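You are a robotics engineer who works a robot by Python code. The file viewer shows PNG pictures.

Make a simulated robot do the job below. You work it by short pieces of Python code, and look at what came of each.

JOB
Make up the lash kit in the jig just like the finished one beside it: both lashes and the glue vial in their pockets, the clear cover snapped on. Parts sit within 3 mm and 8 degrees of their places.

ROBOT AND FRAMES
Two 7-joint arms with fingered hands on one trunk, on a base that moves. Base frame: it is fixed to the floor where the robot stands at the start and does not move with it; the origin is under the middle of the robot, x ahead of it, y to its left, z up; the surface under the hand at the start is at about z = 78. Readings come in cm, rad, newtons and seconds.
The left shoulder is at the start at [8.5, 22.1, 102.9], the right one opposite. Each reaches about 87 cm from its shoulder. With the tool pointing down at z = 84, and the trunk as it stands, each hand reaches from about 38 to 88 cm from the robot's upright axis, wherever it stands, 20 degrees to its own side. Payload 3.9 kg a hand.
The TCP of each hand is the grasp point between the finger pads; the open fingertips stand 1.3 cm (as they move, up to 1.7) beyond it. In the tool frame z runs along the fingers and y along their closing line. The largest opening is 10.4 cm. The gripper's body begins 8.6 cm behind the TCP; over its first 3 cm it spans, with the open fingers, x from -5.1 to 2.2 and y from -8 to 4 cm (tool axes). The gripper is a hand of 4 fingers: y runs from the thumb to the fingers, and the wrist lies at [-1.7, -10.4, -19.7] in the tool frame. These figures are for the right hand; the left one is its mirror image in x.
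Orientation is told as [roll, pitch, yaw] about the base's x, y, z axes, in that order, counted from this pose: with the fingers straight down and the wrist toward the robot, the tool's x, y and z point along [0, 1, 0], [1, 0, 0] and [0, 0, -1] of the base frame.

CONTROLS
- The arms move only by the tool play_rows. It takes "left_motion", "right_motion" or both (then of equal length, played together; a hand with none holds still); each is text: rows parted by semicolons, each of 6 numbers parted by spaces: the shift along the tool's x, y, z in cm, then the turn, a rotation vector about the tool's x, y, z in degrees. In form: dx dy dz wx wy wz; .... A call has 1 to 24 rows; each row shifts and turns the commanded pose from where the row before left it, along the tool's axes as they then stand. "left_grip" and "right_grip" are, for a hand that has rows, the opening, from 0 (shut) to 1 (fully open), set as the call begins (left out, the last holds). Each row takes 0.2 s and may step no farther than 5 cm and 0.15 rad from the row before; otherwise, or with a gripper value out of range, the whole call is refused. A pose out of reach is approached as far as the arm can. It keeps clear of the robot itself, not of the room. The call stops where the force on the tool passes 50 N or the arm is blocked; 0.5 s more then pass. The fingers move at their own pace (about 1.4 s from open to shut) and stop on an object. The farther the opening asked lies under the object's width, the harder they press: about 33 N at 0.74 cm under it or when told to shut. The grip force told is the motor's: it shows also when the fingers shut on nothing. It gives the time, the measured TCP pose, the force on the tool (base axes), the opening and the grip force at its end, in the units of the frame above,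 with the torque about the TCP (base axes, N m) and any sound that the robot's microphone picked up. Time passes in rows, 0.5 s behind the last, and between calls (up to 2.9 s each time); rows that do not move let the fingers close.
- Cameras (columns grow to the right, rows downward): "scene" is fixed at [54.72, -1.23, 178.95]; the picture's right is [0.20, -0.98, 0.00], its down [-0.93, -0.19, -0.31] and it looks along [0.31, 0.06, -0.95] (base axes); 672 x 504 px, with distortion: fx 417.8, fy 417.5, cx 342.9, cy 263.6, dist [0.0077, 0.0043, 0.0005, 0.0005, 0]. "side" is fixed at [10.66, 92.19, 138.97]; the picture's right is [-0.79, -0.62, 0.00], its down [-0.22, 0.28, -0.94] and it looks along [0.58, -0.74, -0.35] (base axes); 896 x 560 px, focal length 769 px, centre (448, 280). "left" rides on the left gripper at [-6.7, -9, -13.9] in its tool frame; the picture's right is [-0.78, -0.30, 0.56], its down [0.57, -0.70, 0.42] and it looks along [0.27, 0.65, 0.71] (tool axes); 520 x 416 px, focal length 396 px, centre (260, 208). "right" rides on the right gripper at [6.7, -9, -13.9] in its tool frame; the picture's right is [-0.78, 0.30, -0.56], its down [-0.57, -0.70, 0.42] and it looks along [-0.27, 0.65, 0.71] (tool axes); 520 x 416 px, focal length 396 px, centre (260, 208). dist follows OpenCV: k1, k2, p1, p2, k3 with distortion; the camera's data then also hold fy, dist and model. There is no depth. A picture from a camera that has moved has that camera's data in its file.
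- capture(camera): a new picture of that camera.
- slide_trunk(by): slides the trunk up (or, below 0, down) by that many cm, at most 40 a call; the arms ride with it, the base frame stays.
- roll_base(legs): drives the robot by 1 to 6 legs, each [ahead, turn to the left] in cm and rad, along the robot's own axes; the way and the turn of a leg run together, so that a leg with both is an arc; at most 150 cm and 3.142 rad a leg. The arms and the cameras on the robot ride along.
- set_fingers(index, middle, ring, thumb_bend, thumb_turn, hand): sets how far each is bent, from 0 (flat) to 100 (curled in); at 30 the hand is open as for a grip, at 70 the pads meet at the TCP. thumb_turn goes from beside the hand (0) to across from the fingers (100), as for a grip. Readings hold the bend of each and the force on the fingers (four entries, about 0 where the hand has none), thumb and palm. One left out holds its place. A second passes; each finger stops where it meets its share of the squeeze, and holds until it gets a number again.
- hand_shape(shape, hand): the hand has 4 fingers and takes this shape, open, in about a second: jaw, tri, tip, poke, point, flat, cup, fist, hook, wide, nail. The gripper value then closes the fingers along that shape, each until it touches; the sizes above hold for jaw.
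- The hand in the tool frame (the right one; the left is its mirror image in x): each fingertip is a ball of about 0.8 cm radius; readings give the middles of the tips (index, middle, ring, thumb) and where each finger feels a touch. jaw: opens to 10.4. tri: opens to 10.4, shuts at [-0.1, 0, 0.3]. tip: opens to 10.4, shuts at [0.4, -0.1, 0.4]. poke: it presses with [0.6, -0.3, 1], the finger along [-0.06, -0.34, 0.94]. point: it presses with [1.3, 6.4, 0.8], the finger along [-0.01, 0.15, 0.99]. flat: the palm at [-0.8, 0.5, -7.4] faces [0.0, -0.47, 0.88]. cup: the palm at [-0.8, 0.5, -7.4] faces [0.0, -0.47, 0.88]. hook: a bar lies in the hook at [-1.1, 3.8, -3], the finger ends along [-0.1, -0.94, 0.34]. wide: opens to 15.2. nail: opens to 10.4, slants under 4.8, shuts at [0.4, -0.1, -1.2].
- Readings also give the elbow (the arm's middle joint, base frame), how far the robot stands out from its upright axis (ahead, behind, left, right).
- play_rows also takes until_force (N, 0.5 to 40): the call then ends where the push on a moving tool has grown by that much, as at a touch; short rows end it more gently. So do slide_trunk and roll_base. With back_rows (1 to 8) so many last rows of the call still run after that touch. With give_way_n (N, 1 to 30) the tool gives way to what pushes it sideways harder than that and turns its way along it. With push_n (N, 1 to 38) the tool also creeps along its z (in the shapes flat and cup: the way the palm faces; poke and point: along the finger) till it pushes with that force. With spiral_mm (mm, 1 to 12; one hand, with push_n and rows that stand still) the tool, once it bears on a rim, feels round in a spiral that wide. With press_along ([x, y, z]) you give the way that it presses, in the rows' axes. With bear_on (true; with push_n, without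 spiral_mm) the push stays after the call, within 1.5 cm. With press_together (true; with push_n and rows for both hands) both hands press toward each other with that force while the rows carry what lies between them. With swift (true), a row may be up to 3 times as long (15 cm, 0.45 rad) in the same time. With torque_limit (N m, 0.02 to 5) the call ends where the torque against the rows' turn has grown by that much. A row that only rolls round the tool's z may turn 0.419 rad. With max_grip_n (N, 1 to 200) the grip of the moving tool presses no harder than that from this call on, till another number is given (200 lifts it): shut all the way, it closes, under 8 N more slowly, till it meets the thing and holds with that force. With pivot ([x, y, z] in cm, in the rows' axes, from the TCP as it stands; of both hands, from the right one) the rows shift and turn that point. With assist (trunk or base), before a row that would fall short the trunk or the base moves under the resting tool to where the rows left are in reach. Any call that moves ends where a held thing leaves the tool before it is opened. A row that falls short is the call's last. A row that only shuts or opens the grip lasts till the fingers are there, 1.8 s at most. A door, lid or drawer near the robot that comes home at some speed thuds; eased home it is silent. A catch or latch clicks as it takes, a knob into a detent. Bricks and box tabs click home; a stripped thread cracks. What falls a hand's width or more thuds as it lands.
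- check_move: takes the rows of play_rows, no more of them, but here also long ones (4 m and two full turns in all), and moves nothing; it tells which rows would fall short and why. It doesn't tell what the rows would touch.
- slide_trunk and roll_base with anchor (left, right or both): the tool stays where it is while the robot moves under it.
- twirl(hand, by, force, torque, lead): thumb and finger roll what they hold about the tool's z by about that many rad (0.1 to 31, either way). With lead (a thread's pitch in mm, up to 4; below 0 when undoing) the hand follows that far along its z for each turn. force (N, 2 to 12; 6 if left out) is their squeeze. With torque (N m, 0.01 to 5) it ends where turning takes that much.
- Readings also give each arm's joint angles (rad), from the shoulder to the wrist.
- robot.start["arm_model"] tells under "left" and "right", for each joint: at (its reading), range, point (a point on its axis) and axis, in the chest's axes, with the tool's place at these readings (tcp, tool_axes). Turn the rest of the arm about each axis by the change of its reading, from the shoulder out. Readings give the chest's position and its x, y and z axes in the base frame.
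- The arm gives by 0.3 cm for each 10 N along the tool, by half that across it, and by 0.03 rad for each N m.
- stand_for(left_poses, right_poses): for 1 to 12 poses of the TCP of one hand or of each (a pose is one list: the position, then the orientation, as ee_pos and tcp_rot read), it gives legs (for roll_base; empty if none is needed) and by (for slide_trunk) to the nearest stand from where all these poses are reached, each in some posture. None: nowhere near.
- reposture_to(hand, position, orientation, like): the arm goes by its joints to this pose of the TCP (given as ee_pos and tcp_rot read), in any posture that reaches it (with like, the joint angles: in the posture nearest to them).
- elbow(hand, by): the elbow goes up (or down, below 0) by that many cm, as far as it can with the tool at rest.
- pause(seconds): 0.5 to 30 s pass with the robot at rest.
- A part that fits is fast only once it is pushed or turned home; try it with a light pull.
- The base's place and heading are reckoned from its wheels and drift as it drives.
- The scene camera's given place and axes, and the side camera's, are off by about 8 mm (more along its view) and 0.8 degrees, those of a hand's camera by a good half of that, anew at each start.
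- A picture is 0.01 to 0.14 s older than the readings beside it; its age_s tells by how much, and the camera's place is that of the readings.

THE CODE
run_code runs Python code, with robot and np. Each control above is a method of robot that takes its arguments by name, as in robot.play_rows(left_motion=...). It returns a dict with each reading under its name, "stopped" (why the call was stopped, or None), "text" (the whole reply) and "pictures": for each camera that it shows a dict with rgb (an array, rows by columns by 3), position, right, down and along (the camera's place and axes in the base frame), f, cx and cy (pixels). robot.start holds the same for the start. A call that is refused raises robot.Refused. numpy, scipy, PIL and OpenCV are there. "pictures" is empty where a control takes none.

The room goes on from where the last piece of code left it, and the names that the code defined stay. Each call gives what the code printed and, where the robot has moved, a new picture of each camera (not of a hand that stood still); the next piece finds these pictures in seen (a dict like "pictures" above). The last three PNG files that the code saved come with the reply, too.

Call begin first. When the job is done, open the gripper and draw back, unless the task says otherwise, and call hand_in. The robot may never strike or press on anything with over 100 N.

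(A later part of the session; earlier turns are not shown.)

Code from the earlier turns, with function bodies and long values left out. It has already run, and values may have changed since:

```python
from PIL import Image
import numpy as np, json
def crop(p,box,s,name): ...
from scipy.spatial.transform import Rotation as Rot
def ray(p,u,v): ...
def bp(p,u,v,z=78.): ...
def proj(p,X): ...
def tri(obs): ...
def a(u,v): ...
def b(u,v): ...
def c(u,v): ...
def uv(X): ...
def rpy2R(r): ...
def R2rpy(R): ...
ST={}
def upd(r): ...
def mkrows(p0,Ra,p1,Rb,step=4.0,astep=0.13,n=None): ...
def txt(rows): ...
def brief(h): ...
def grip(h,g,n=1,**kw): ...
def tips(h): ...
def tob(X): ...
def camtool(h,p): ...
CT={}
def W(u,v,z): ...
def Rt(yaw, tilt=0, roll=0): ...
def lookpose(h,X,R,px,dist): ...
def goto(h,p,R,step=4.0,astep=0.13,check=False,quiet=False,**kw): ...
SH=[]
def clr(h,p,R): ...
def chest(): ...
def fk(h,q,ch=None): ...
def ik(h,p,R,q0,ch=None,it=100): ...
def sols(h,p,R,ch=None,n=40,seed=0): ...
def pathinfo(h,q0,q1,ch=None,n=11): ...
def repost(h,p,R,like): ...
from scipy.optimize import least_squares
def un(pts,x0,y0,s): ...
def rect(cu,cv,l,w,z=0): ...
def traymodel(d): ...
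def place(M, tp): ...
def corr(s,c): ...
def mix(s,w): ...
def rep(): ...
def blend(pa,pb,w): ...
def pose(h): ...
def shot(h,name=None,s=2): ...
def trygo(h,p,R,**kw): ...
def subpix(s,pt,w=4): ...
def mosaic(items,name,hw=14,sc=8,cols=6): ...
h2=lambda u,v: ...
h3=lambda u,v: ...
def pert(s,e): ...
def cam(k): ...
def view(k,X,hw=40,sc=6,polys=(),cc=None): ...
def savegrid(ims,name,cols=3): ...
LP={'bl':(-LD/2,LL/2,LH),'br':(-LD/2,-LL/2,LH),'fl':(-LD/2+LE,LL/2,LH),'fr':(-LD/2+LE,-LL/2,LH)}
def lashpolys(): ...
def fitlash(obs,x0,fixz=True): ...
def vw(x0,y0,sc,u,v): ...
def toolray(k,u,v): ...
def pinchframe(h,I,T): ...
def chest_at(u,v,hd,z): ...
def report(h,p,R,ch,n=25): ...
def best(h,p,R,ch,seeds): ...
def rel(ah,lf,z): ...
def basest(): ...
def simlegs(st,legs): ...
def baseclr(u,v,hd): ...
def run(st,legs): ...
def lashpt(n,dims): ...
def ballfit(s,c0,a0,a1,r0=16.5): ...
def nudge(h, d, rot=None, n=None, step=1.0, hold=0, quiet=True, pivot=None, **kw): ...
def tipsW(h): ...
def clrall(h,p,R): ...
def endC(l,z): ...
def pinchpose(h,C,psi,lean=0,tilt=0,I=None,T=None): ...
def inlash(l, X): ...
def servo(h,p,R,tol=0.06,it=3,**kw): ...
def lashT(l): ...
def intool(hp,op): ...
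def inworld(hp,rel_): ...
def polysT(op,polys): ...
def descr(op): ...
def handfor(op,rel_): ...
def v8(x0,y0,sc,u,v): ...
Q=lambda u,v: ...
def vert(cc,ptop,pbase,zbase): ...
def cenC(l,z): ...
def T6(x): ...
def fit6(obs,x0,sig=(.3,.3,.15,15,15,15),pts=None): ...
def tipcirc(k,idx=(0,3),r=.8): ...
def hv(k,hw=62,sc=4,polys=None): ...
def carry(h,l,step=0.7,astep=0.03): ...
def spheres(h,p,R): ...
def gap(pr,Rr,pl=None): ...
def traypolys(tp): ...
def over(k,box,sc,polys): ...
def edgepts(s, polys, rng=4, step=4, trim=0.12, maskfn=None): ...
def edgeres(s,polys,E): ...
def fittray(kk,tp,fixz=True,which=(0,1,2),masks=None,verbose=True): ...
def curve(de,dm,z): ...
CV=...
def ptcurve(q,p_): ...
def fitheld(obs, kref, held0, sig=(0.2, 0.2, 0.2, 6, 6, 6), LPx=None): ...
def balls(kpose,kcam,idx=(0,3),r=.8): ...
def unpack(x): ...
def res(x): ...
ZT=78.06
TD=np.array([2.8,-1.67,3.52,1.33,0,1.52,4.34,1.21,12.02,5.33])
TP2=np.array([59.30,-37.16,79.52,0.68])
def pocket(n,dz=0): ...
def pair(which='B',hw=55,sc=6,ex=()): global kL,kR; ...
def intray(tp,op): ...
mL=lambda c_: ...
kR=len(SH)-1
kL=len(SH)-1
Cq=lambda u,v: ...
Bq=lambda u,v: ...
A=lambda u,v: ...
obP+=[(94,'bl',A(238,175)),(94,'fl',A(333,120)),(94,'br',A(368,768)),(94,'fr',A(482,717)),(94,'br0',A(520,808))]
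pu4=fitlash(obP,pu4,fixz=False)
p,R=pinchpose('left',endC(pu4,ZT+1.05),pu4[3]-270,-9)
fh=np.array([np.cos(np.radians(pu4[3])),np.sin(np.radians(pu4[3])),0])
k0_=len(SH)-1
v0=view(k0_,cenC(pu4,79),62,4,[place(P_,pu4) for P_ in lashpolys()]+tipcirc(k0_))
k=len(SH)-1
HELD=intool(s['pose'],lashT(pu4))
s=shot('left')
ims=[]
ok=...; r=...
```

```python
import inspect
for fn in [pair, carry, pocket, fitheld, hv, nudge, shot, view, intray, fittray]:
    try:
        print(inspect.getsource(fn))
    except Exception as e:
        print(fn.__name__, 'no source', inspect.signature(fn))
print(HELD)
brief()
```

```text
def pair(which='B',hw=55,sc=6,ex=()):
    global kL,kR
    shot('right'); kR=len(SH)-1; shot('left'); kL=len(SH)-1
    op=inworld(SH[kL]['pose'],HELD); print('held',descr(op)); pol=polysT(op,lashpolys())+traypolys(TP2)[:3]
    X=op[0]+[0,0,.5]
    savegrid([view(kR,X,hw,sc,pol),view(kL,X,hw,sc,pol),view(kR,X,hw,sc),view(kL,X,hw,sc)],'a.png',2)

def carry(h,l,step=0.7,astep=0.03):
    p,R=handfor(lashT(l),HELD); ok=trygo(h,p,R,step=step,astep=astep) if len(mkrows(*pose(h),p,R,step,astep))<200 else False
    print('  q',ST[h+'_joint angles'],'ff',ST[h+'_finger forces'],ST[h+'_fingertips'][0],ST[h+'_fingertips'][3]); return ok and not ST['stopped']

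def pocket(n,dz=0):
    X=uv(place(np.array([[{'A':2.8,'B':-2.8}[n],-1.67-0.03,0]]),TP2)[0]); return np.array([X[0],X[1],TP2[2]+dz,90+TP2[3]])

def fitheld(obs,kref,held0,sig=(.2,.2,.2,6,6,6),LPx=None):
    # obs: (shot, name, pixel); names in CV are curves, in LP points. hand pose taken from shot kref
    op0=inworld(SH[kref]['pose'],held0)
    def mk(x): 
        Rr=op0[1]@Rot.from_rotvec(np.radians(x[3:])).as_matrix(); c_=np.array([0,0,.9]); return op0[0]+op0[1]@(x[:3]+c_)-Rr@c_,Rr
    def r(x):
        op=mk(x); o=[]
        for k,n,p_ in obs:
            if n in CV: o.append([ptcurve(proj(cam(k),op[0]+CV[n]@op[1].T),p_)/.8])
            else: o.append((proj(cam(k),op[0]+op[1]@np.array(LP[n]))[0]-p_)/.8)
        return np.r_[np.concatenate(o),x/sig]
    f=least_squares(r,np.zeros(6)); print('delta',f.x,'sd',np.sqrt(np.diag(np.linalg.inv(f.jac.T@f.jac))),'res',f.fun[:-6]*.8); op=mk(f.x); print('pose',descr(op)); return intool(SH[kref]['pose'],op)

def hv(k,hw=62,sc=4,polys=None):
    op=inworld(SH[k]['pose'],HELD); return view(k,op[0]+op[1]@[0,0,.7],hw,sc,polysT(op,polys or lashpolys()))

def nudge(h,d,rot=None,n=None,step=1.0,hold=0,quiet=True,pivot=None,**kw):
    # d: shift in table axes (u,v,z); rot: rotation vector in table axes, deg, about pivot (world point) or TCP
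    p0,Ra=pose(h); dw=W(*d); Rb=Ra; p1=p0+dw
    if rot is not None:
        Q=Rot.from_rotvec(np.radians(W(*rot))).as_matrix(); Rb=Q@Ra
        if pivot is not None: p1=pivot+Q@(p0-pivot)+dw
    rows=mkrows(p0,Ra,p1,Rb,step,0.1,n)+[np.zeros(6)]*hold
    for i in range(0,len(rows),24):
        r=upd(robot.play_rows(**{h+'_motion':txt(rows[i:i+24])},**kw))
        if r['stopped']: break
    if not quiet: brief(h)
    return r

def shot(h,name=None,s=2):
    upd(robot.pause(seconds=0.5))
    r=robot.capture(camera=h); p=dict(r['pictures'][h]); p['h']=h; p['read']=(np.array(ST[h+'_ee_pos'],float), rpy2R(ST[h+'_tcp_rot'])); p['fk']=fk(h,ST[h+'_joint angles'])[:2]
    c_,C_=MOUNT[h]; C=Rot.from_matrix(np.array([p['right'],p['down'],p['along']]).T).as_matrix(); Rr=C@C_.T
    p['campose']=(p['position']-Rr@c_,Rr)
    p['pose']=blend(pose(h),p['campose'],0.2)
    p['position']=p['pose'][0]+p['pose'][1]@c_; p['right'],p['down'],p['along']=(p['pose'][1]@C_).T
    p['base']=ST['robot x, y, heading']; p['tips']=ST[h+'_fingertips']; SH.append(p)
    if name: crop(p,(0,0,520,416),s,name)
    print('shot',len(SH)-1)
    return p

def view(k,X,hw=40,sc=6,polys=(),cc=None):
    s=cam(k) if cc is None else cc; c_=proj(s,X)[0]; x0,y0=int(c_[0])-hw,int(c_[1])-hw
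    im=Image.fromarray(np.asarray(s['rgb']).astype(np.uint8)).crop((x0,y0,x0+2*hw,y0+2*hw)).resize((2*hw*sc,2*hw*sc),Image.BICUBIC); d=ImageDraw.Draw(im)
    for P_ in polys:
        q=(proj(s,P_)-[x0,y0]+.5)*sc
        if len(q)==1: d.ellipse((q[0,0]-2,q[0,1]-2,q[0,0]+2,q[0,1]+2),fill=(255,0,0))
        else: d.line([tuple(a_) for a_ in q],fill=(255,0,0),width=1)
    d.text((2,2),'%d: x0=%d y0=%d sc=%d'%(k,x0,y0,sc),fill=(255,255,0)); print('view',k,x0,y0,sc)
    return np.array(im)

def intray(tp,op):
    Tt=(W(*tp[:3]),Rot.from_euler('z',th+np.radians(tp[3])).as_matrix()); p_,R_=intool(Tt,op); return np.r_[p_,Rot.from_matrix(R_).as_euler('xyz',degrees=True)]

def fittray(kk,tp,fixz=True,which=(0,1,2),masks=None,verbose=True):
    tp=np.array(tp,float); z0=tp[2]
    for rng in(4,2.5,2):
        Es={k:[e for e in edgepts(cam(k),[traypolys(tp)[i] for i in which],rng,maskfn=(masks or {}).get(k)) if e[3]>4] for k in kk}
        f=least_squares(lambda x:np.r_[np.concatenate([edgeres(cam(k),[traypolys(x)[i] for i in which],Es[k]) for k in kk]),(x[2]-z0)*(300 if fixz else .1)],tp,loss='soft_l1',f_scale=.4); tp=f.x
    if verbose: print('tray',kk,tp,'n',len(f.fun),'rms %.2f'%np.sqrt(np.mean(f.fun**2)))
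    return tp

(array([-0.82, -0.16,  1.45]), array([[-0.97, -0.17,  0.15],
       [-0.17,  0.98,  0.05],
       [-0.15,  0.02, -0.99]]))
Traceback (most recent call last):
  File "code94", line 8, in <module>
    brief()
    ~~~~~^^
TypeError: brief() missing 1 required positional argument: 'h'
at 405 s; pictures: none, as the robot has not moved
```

```python
print(LP, list(CV.keys()))
shot('left'); k=len(SH)-1
brief('left')
savegrid([hv(97),hv(101),hv(k),view(k,inworld(SH[k]['pose'],HELD)[0],62,4)],'a.png',2)
crop(SH[k],(0,0,520,416),2,'b.png')
```

```text
{'bl': (np.float64(-0.55), np.float64(1.69), np.float64(1.3)), 'br': (np.float64(-0.55), np.float64(-1.69), np.float64(1.3)), 'fl': (np.float64(0.13), np.float64(1.69), np.float64(1.3)), 'fr': (np.float64(0.13), np.float64(-1.69), np.float64(1.3)), 'bl0': (np.float64(-0.55), np.float64(1.69), np.float64(0.0)), 'br0': (np.float64(-0.55), np.float64(-1.69), np.float64(0.0)), 'fl0': (np.float64(0.13), np.float64(1.69), np.float64(0.0)), 'fr0': (np.float64(0.13), np.float64(-1.69), np.float64(0.0))} ['tb', 'bb', 'band', 'bf', 'tl', 'tr']
shot 102
left pos [76.06  0.93 83.94] uv [ 62.08 -43.95  83.94] rpy° [   8.42   -2.81 -134.13] F [0.9, 0.0, 0.2] w 3.18 g 2.4 elb uv [ 82.57  -6.77 104.47] stop None
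view 97 215 233 4
view 101 215 233 4
view 102 215 233 4
view 102 226 236 4
at 405 s; pictures: scene, side, a.png, b.png
```

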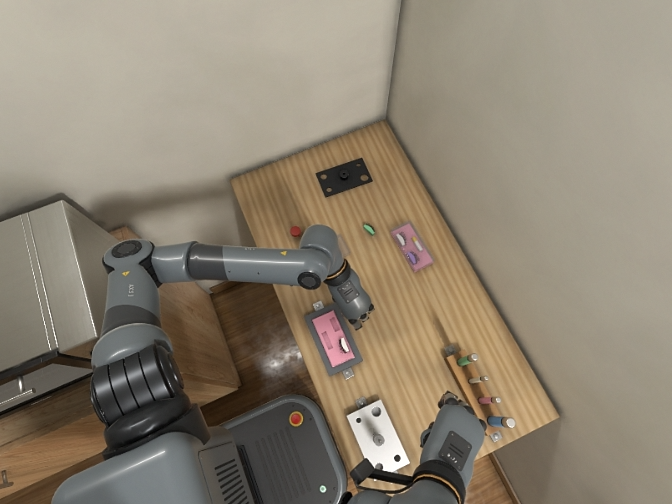

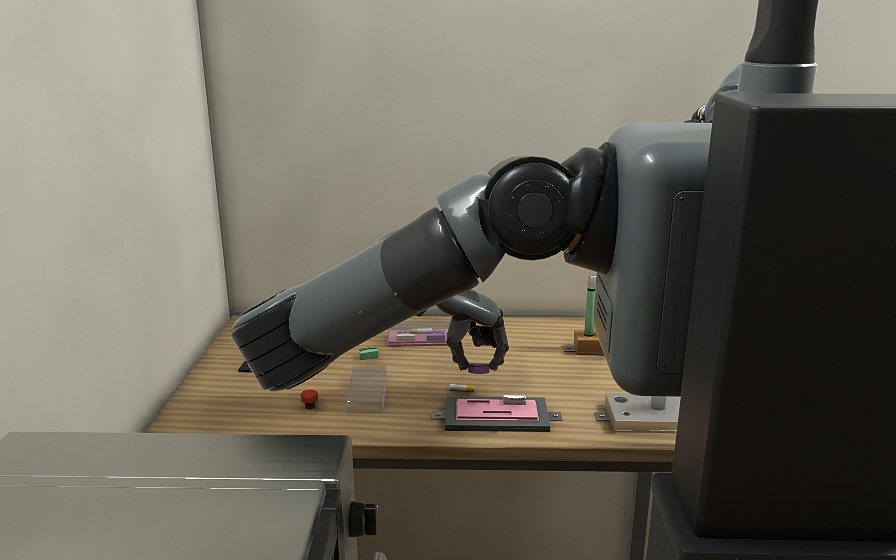

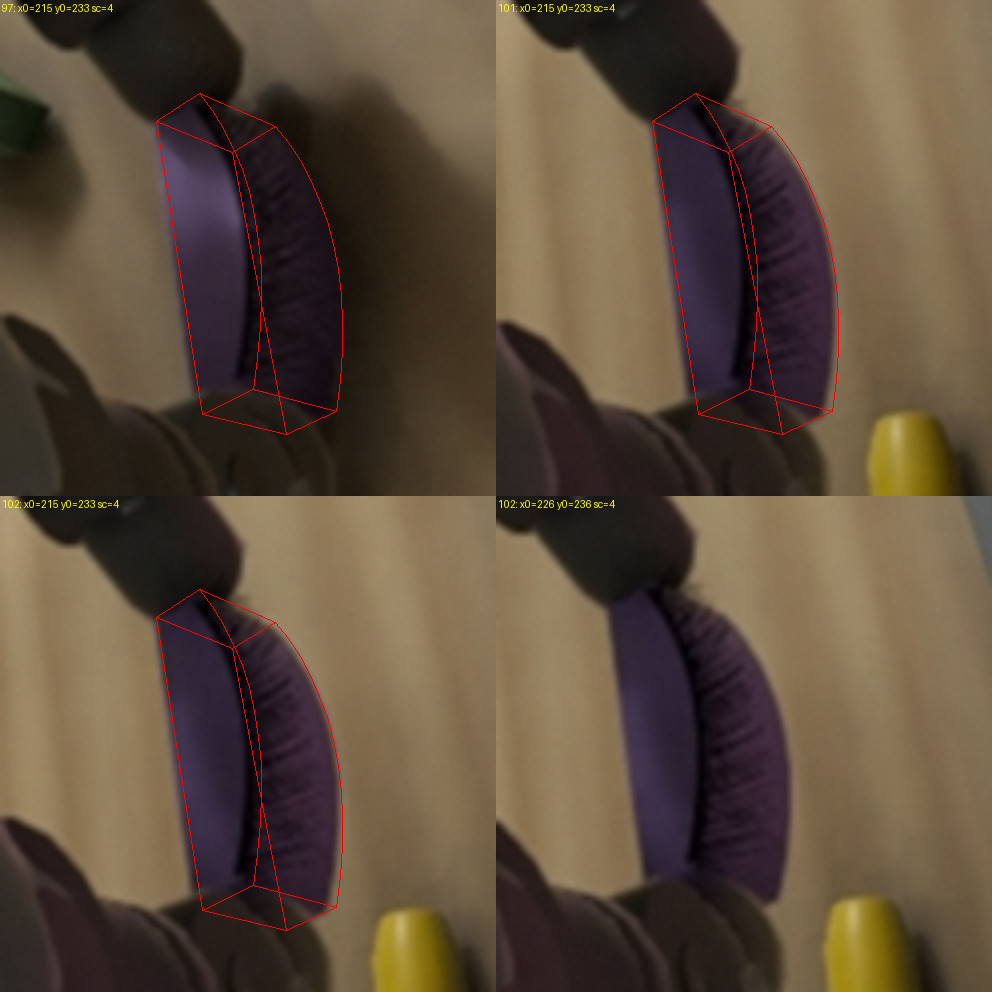

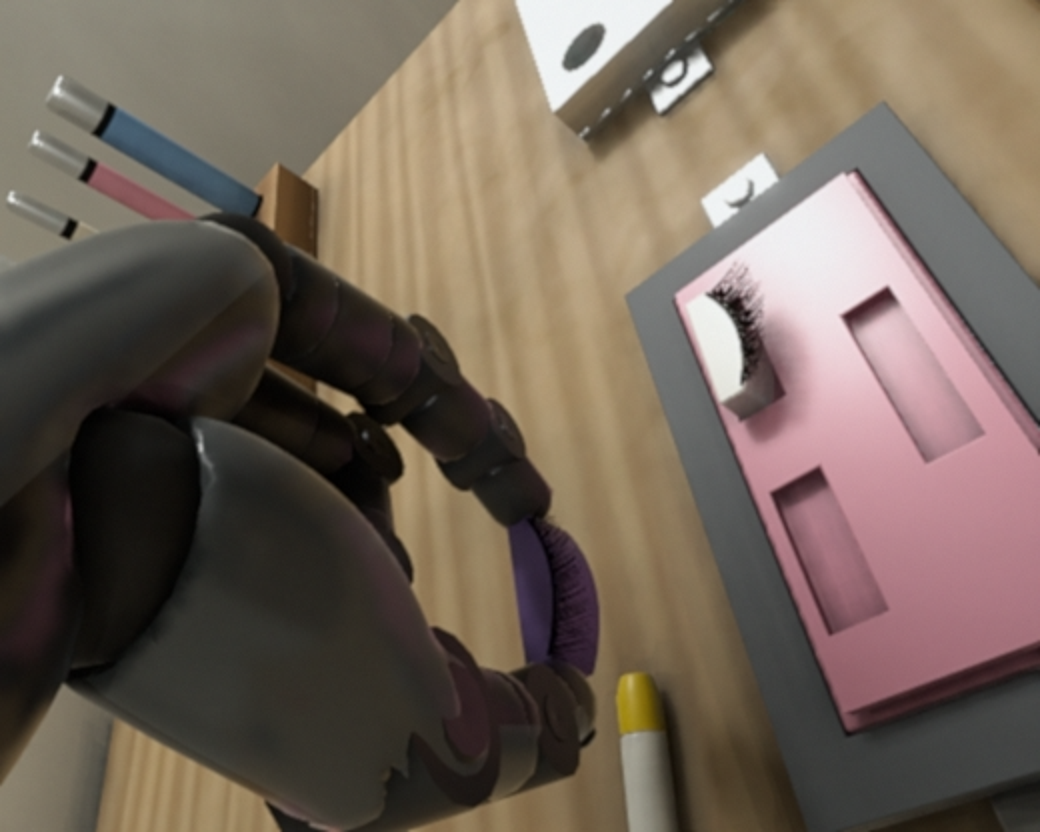

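```python
pl=handfor(lashT(pocket('A',0.0)),HELD); print(uv(pl[0]))
for u_ in (44.1,46,47.5,49):
    pr=W(u_,-37.5,89.2); Rr=Rt(-60,15)
    c,C=CT['right']; cp=pr+Rr@c; X=W(*pocket('A',0.5)[:3]); d=(Rr@C).T@(X-cp)
    print(u_,gap(pr,Rr,pl),'| now',gap(pr,Rr),'cam',uv(cp),'px',260+395.6*d[0]/d[2],208+395.6*d[1]/d[2],'dist',np.linalg.norm(d))
brief('right'); print(ST['right_joint angles'])
pr=W(47.5,-37.5,99.2)
print(robot.check_move(right_motion=txt(mkrows(*pose('right'),pr,Rt(-60,15))))['text'])
```

```text
[ 62.15 -39.43  81.09]
44.1 hands 10.7 obst 4.9 low 87.2 | now hands 10.4 obst 4.9 low 87.2 cam [ 43.76 -23.51 100.3 ] px 27.201060031408645 126.56658783396236 dist 31.354245631083433
46 hands 8.8 obst 6.7 low 87.2 | now hands 8.6 obst 6.7 low 87.2 cam [ 45.66 -23.51 100.3 ] px 41.4288221452791 147.83625355010292 dist 30.280671484971172
47.5 hands 7.4 obst 8.1 low 87.2 | now hands 7.2 obst 8.1 low 87.2 cam [ 47.16 -23.51 100.3 ] px 52.919764068580946 165.01453440102773 dist 29.49203054112171
49 hands 5.9 obst 9.5 low 87.2 | now hands 5.8 obst 9.5 low 87.2 cam [ 48.66 -23.51 100.3 ] px 64.64643503456921 182.5452162759083 dist 28.76005329091316
right pos [ 56.78 -16.7  109.08] uv [ 36.12 -46.89 109.08] rpy° [ -0.11 -10.14 -23.78] F [-0.1, 0.6, -0.1] w 2.02 g 0.1 elb uv [  9.63 -29.25  97.64] stop None
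[0.637, 0.26, -0.581, 2.419, 0.354, -1.913, 0.588]
every row is in reach
right fingertips at the last pose, as now bent (base frame): [[62.4, -2.4, 99.3], [58.7, -2.9, 103.5], [57.4, -4.4, 104.2], [58.9, -1.7, 98.5]]
at 405 s; pictures: scene, side
```

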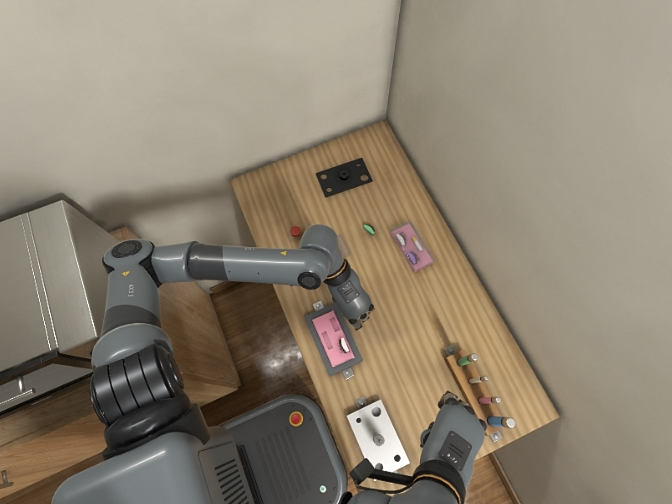

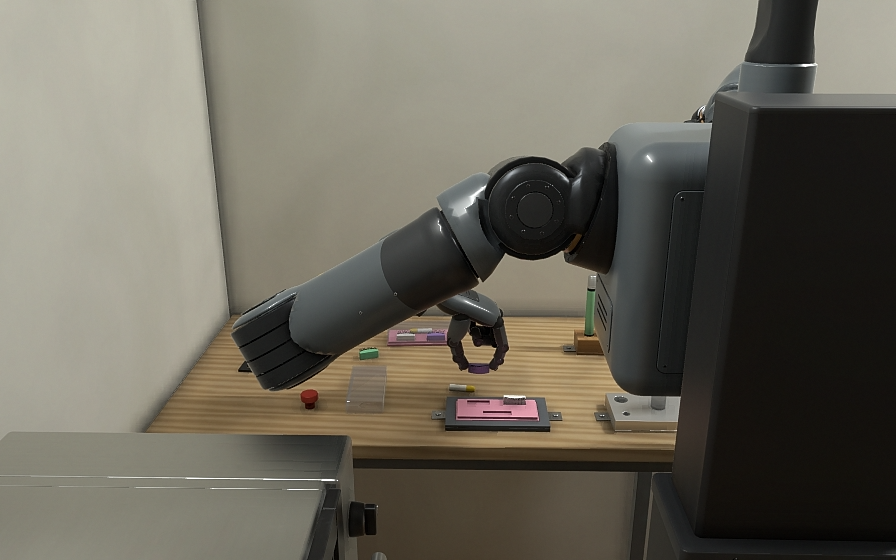

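```python
ok=carry('left',pocket('A',2.2))
if ok:
    ok=trygo('right',W(47.5,-37.5,99.2),Rt(-60,15)) and not ST['stopped']
if ok:
    ok=trygo('right',W(47.5,-37.5,89.2),Rt(-60,15),step=2.5)
pair()
print(ST['left_finger forces'],ST['left_width'])
```

```text
left pos [73.47  4.69 83.14] uv [ 62.2  -39.39  83.14] rpy° [   8.77   -2.46 -133.5 ] F [-0.6, 0.2, -0.2] w 3.18 g 2.4 elb uv [ 82.81  -2.33 105.35] stop None
  q [-0.398, 1.066, 0.033, 2.323, 1.477, -1.086, -1.042] ff [2.3, 0.0, 0.1, 0.0, 2.3, 0.1] [-0.91, 2.22, 0.46] [0.0, -2.34, 0.31]
right pos [60.61 -2.32 99.12] uv [ 47.67 -37.5   99.12] rpy° [  0.06 -14.95 -24.01] F [-0.7, -0.3, 0.6] w 2.02 g 0.0 elb uv [ 11.1  -25.08  94.26] stop None
right pos [60.65 -2.32 89.24] uv [ 47.7  -37.53  89.24] rpy° [  0.06 -14.84 -24.01] F [1.0, 0.3, 0.6] w 2.02 g 0.0 elb uv [  5.93 -21.34  93.67] stop None
shot 103
shot 104
held [ 62.11 -38.77  81.67  -0.34   0.07  90.57]
view 103 6 92 6
view 104 225 241 6
view 103 6 92 6
view 104 225 241 6
[2.7, 0.0, 0.0, 0.0, 2.7, 0.0] 3.08
at 411 s; pictures: scene, right, left, side, a.png
```

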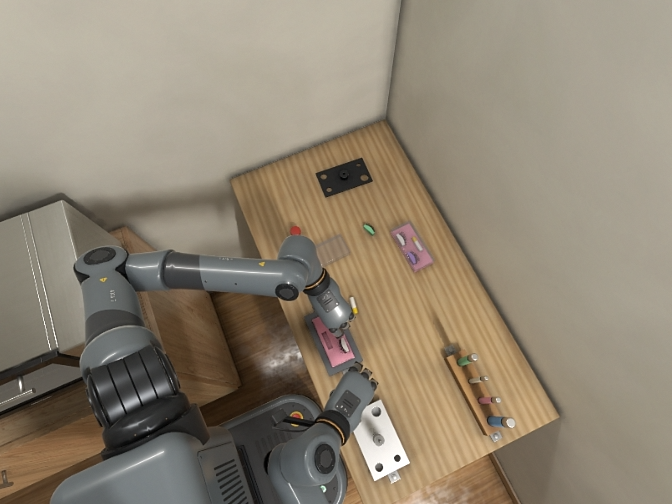

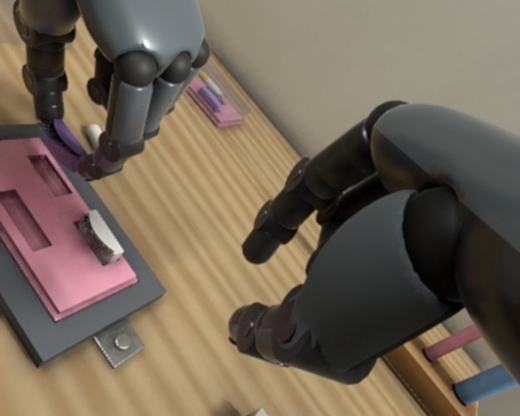

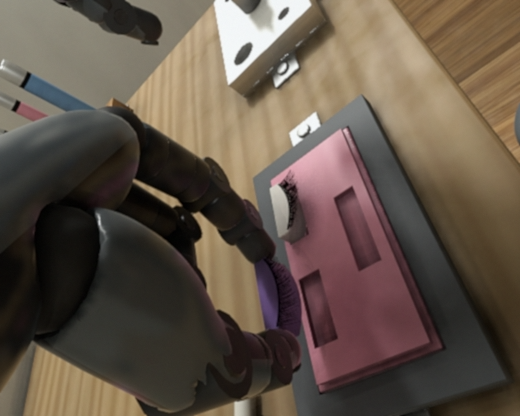

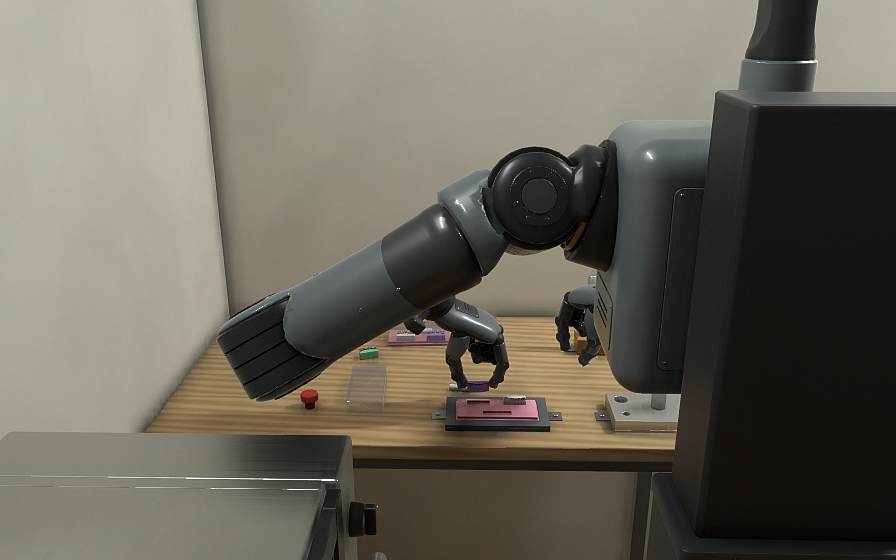

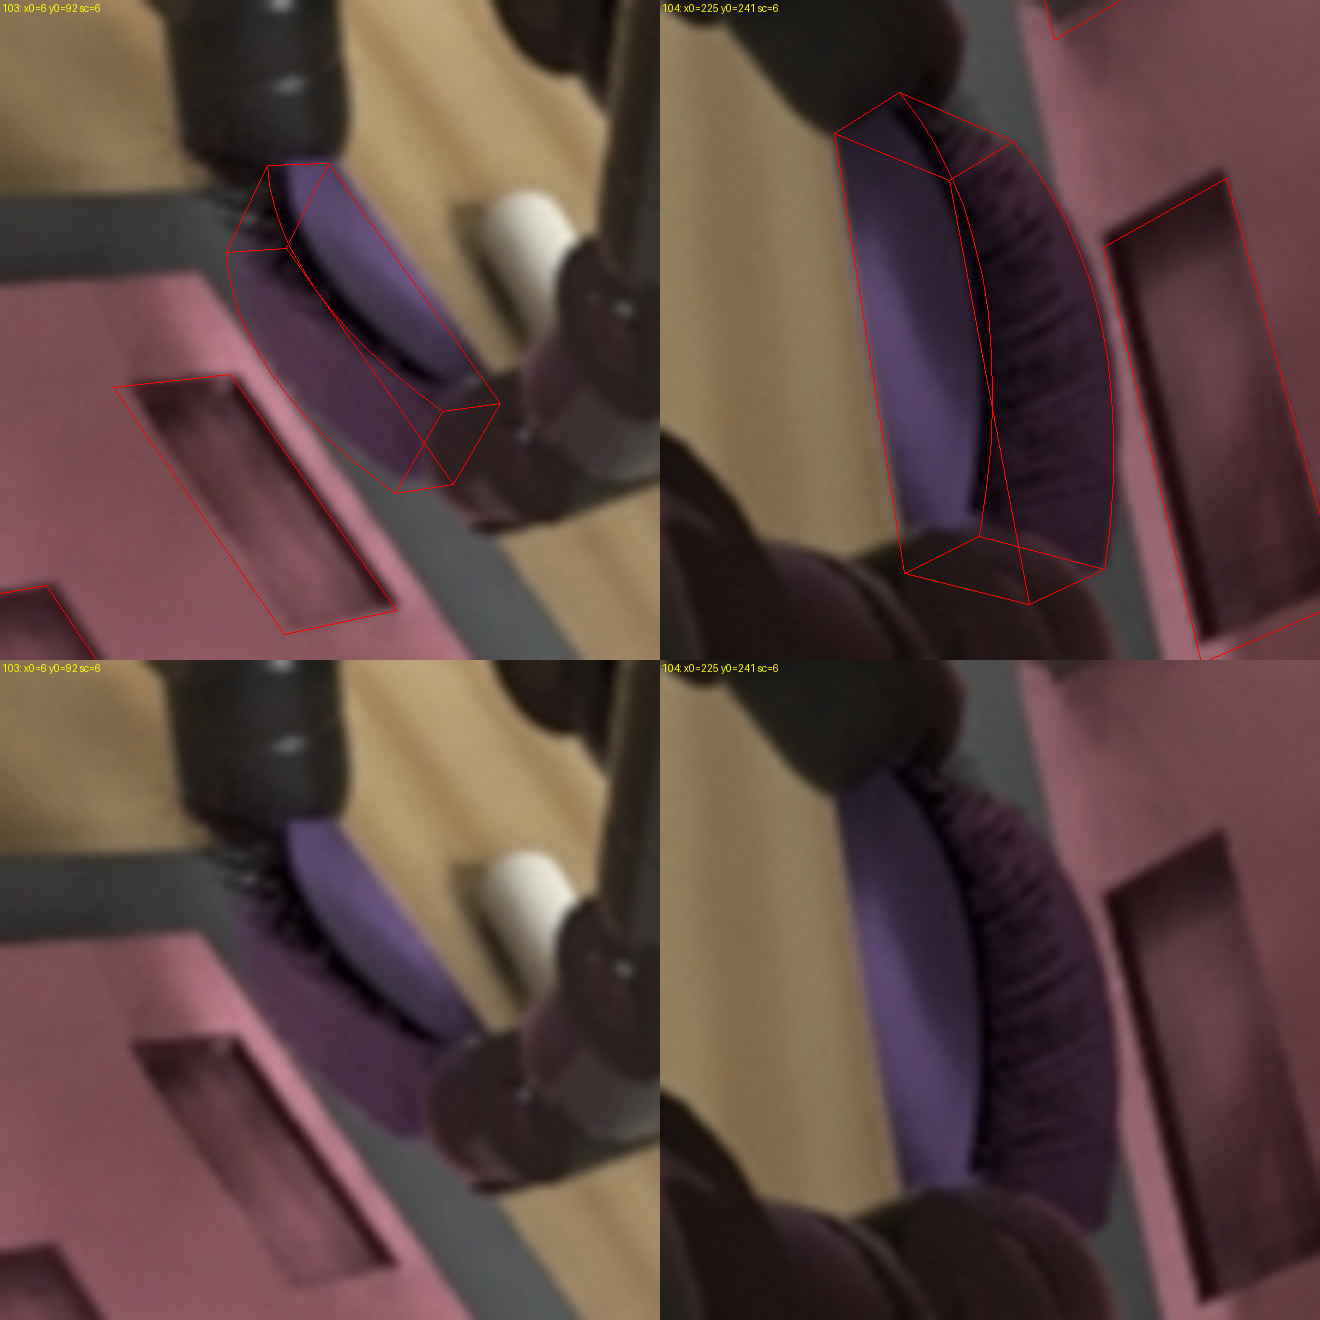

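```python
ok=carry('left',pocket('A',0.45),step=0.3)
pair()
print(ST['left_finger forces'],ST['left_width'])
print(TD)
crop(SH[kL],(200,100,480,416),4,'b.png')
```

```text
left pos [73.47  4.61 81.51] uv [ 62.15 -39.46  81.51] rpy° [   8.25   -2.86 -133.61] F [0.0, 0.3, -0.5] w 3.17 g 3.3 elb uv [ 82.62  -2.65 104.94] stop None
  q [-0.38, 1.047, -0.021, 2.278, 1.461, -1.066, -1.075] ff [2.7, 0.0, 0.0, 0.1, 2.8, 0.0] [-0.91, 2.22, 0.46] [-0.06, -2.38, 0.34]
shot 105
shot 106
held [ 62.08 -38.85  80.     0.17  -0.2   90.59]
view 105 -2 110 6
view 106 225 241 6
view 105 -2 110 6
view 106 225 241 6
[2.7, 0.0, 0.1, 0.0, 2.8, 0.0] 3.17
[ 2.8  -1.67  3.52  1.33  0.    1.52  4.34  1.21 12.02  5.33]
at 413 s; pictures: scene, left, side, a.png, b.png
```

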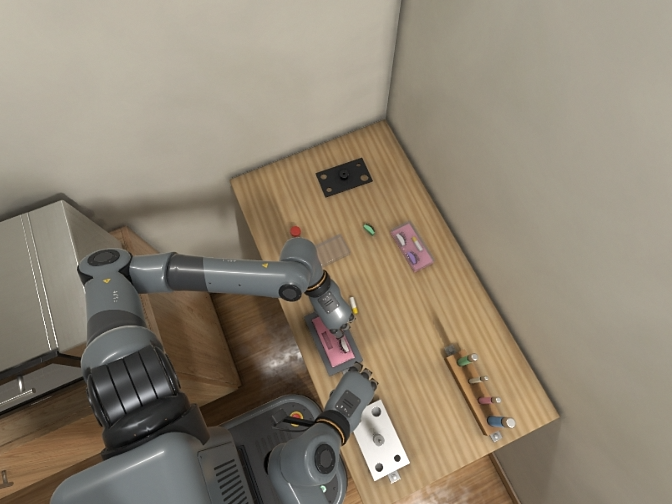

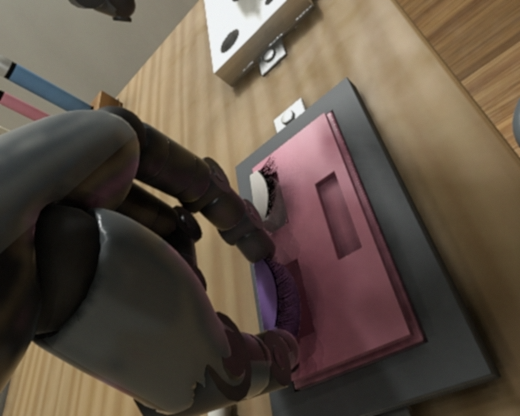

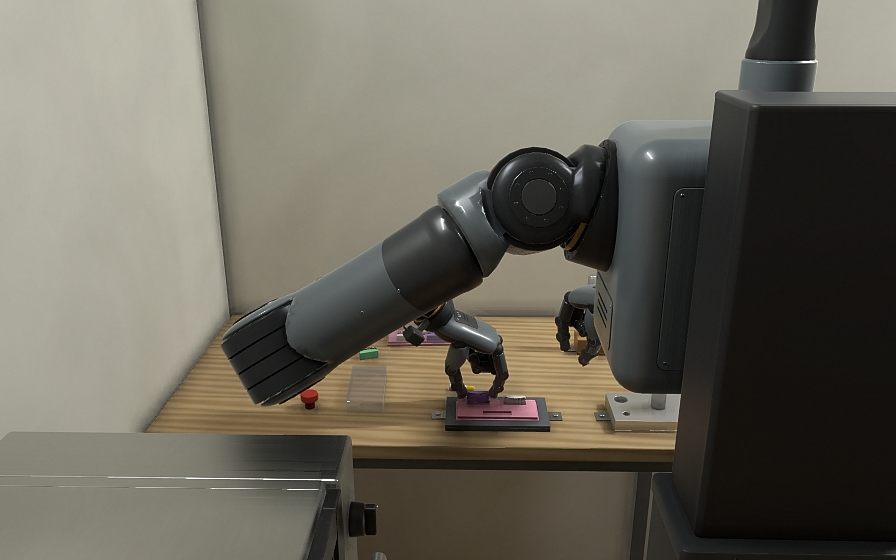

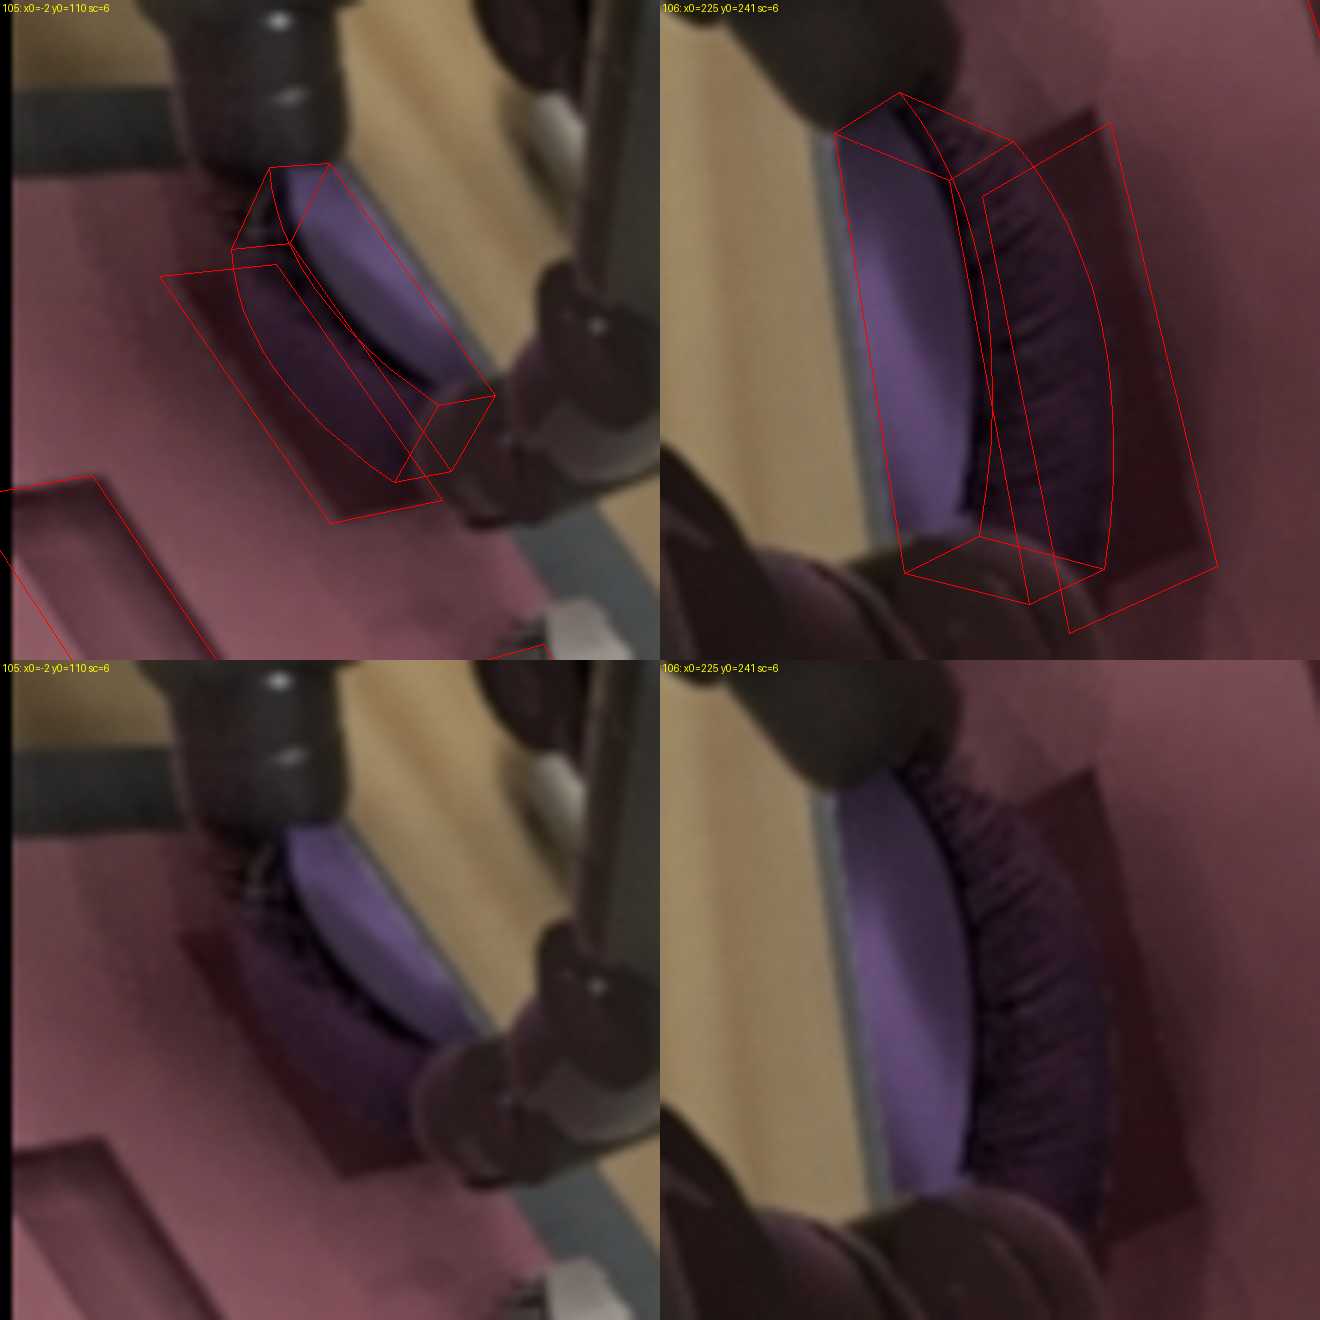

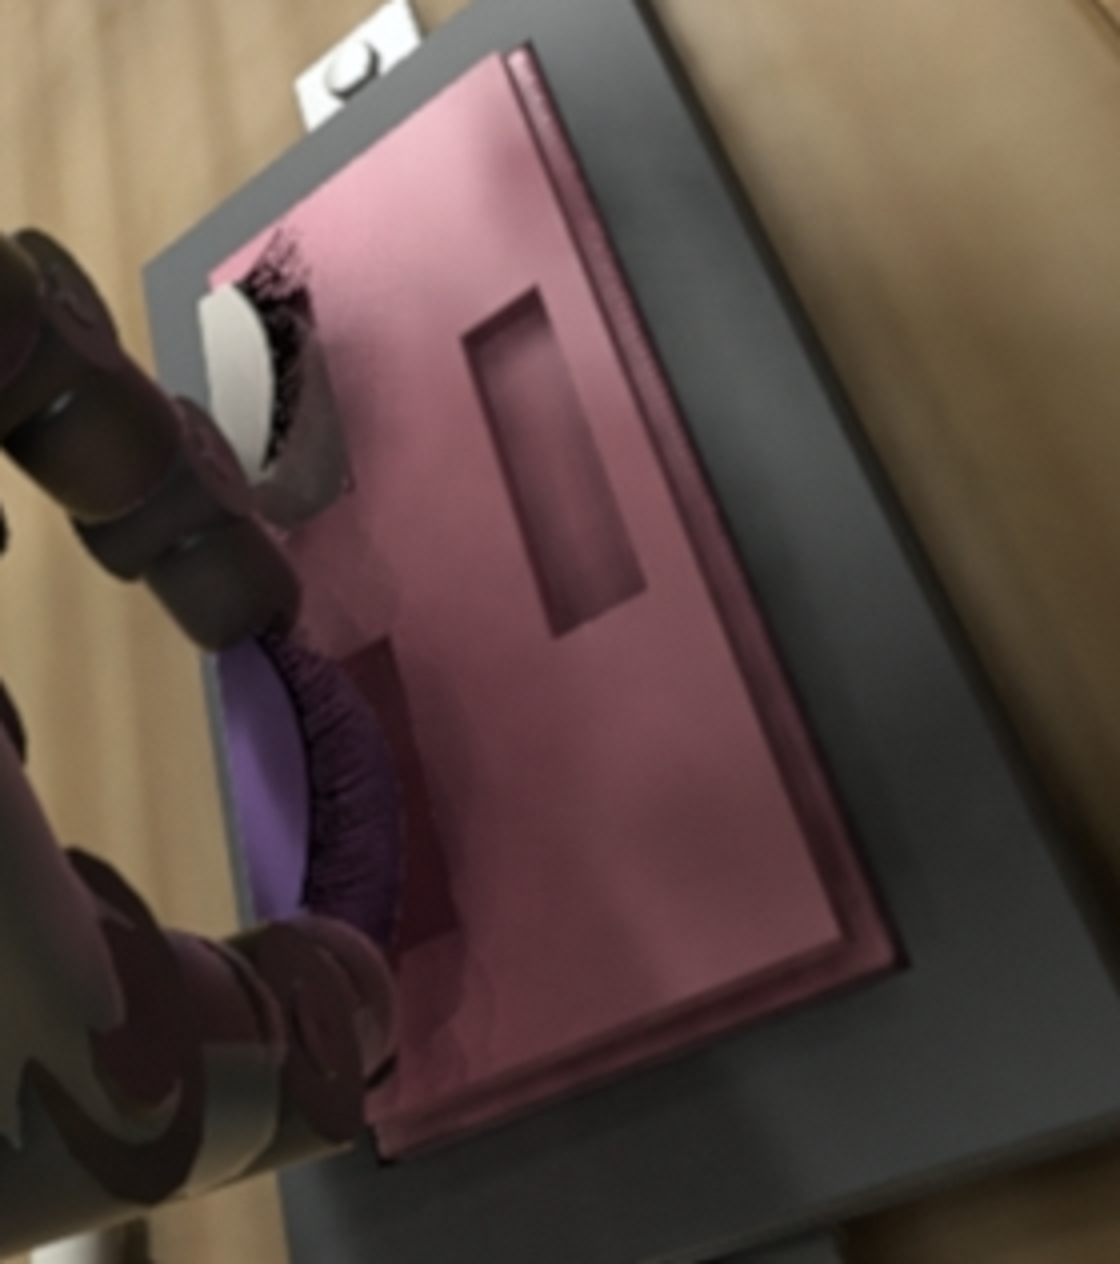

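```python
mL=lambda c_: c_[0]>301
for fz in (True,False):
    t=fittray([kL],TP2,fixz=fz,which=(0,2,3),masks={kL:mL}); print(intray(t,inworld(SH[kL]['pose'],HELD)))
t=fittray([kL],TP2,fixz=True,which=(0,2),masks={kL:mL}); print(intray(t,inworld(SH[kL]['pose'],HELD)))
tR=fittray([kR],TP2,fixz=True,which=(0,2)); 
op=inworld(SH[kL]['pose'],HELD)
im=Image.fromarray(view(kL,op[0]+[0,0,.5],50,12,polysT(op,lashpolys())+traypolys(t)[:3])); im.save('a.png')
a=np.asarray(SH[kL]['rgb']).astype(float); g=np.clip((a/110)**0.8*255,0,255).astype(np.uint8)
Image.fromarray(g).crop((230,246,330,346)).resize((1200,1200),Image.BICUBIC).save('b.png')
```

```text
tray [106] [ 59.14 -37.18  79.52   0.73] n 162 rms 0.66
[ 2.92 -1.71  0.48  0.17 -0.2  89.86]
tray [106] [ 59.22 -37.09  79.73   0.65] n 170 rms 0.46
[ 2.84 -1.79  0.27  0.17 -0.2  89.94]
tray [106] [ 59.08 -37.2   79.52   0.18] n 70 rms 0.42
[ 2.99 -1.66  0.48  0.17 -0.2  90.41]
tray [105] [ 59.28 -37.26  79.52   0.31] n 61 rms 0.32
view 106 230 246 12
at 413 s; pictures: a.png, b.png
```

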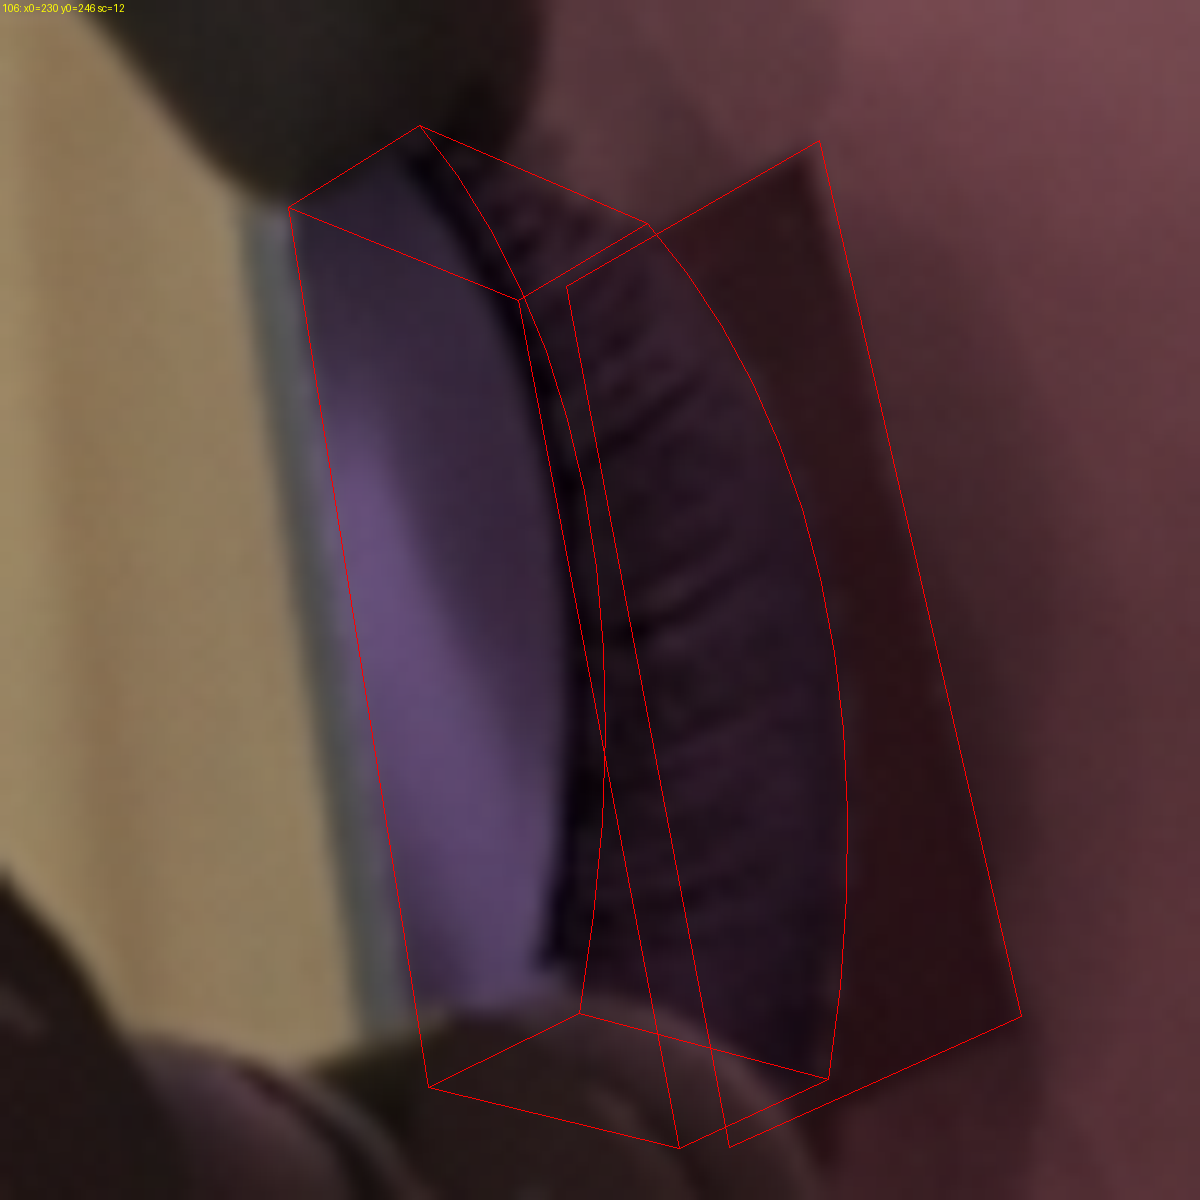

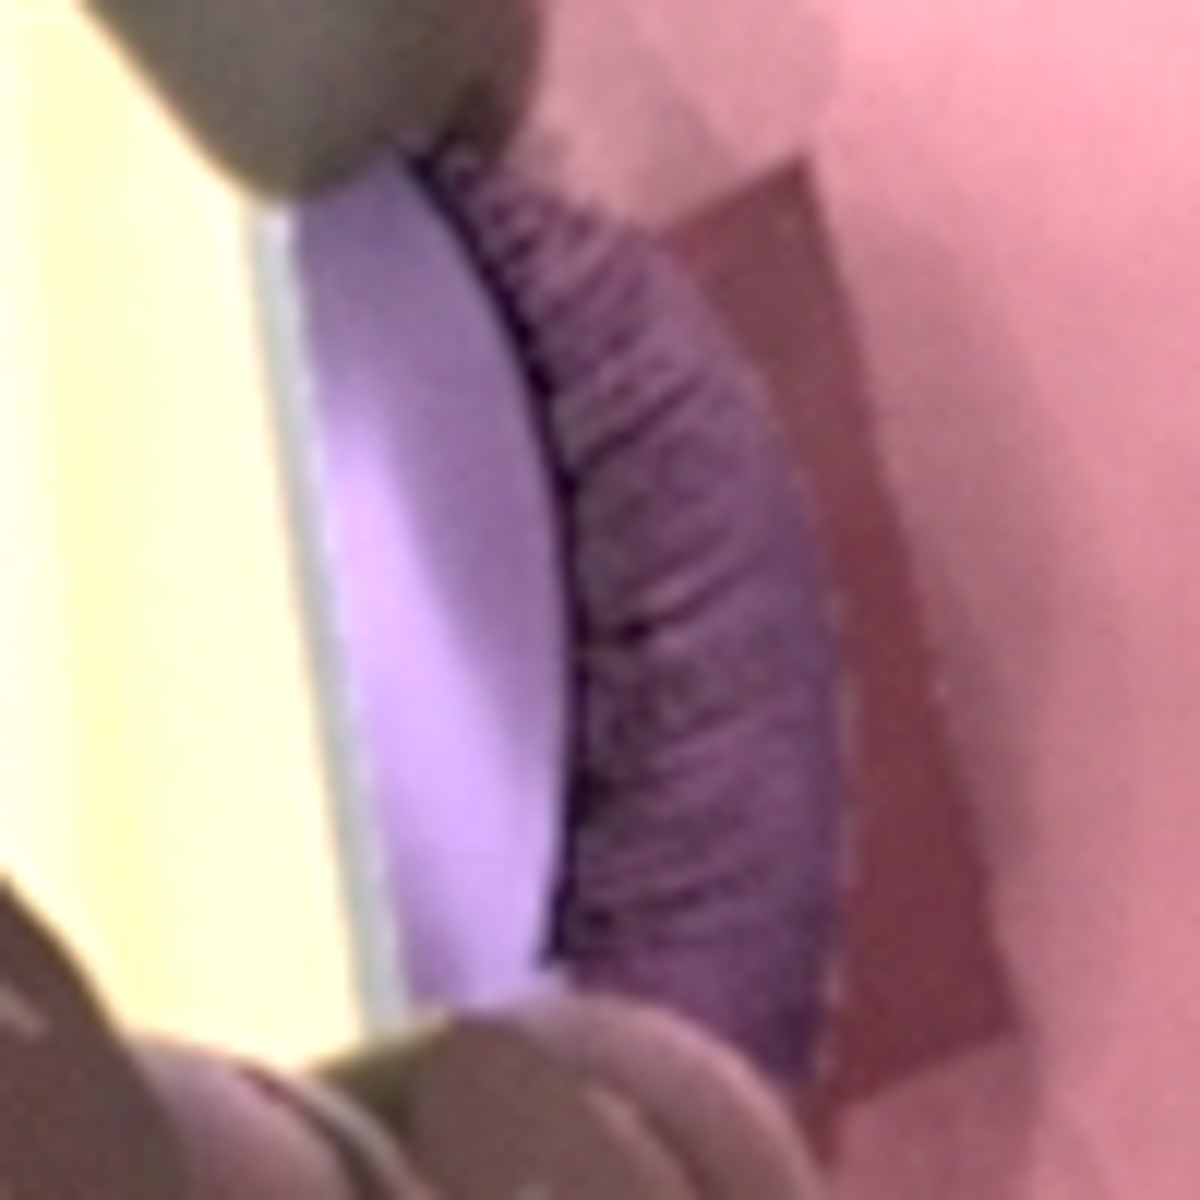

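```python
def camfix(k,tp,which=(0,2,3),mask=None,full=False):
    # turn (and a little shift of) the camera so that the tray at tp fits its picture
    c0=dict(cam(k)); A0=np.array([c0['right'],c0['down'],c0['along']])
    def mk(x):
        c=dict(c0); c['right'],c['down'],c['along']=A0@Rot.from_rotvec(x[:3]*0.01).as_matrix().T; c['position']=c0['position']+x[3:]*0.15; return c
    x=np.zeros(6); pol=[traypolys(tp)[i] for i in which]
    for rng in(4,2.5,2):
        E=[e for e in edgepts(mk(x),pol,rng,maskfn=mask) if e[3]>3]
        f=least_squares(lambda x:np.r_[edgeres(mk(x),pol,E)/0.4*0.4,x*0.8],x,loss='soft_l1',f_scale=.4); x=f.x
    print('camfix',k,x,'n',len(E),'rms %.2f'%np.sqrt(np.mean(f.fun[:-6]**2))); return mk(x)
cL=camfix(kL,TP2,mask=mL); cR=camfix(kR,TP2,mask=lambda c_: c_[1]>225 or c_[0]<52 or (c_[0]<60 and c_[1]>190))
def bright(k,x0,y0,w,sc,gain=110):
    a=np.asarray(SH[k]['rgb']).astype(float); g=np.clip((a/gain)**0.8*255,0,255).astype(np.uint8)
    return np.array(Image.fromarray(g).crop((x0,y0,x0+w,y0+w)).resize((w*sc,w*sc),Image.BICUBIC))
Image.fromarray(view(kR,op[0]+[0,0,.5],40,14,polysT(op,lashpolys())+traypolys(TP2),cc=cR)).save('a.png')
Image.fromarray(bright(kR,13,125,80,14,140)).save('b.png')
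Image.fromarray(view(kL,op[0]+[0,0,.5],50,12,polysT(op,lashpolys())+traypolys(TP2),cc=cL)).save('c.png')
```

```text
camfix 106 [ 0.31  0.64 -0.12  1.34 -0.4  -1.41] n 168 rms 0.43
camfix 105 [ 0.15  0.33  0.37  0.72 -0.2  -0.39] n 111 rms 0.24
view 105 15 124 14
view 106 228 242 12
at 413 s; pictures: a.png, b.png, c.png
```

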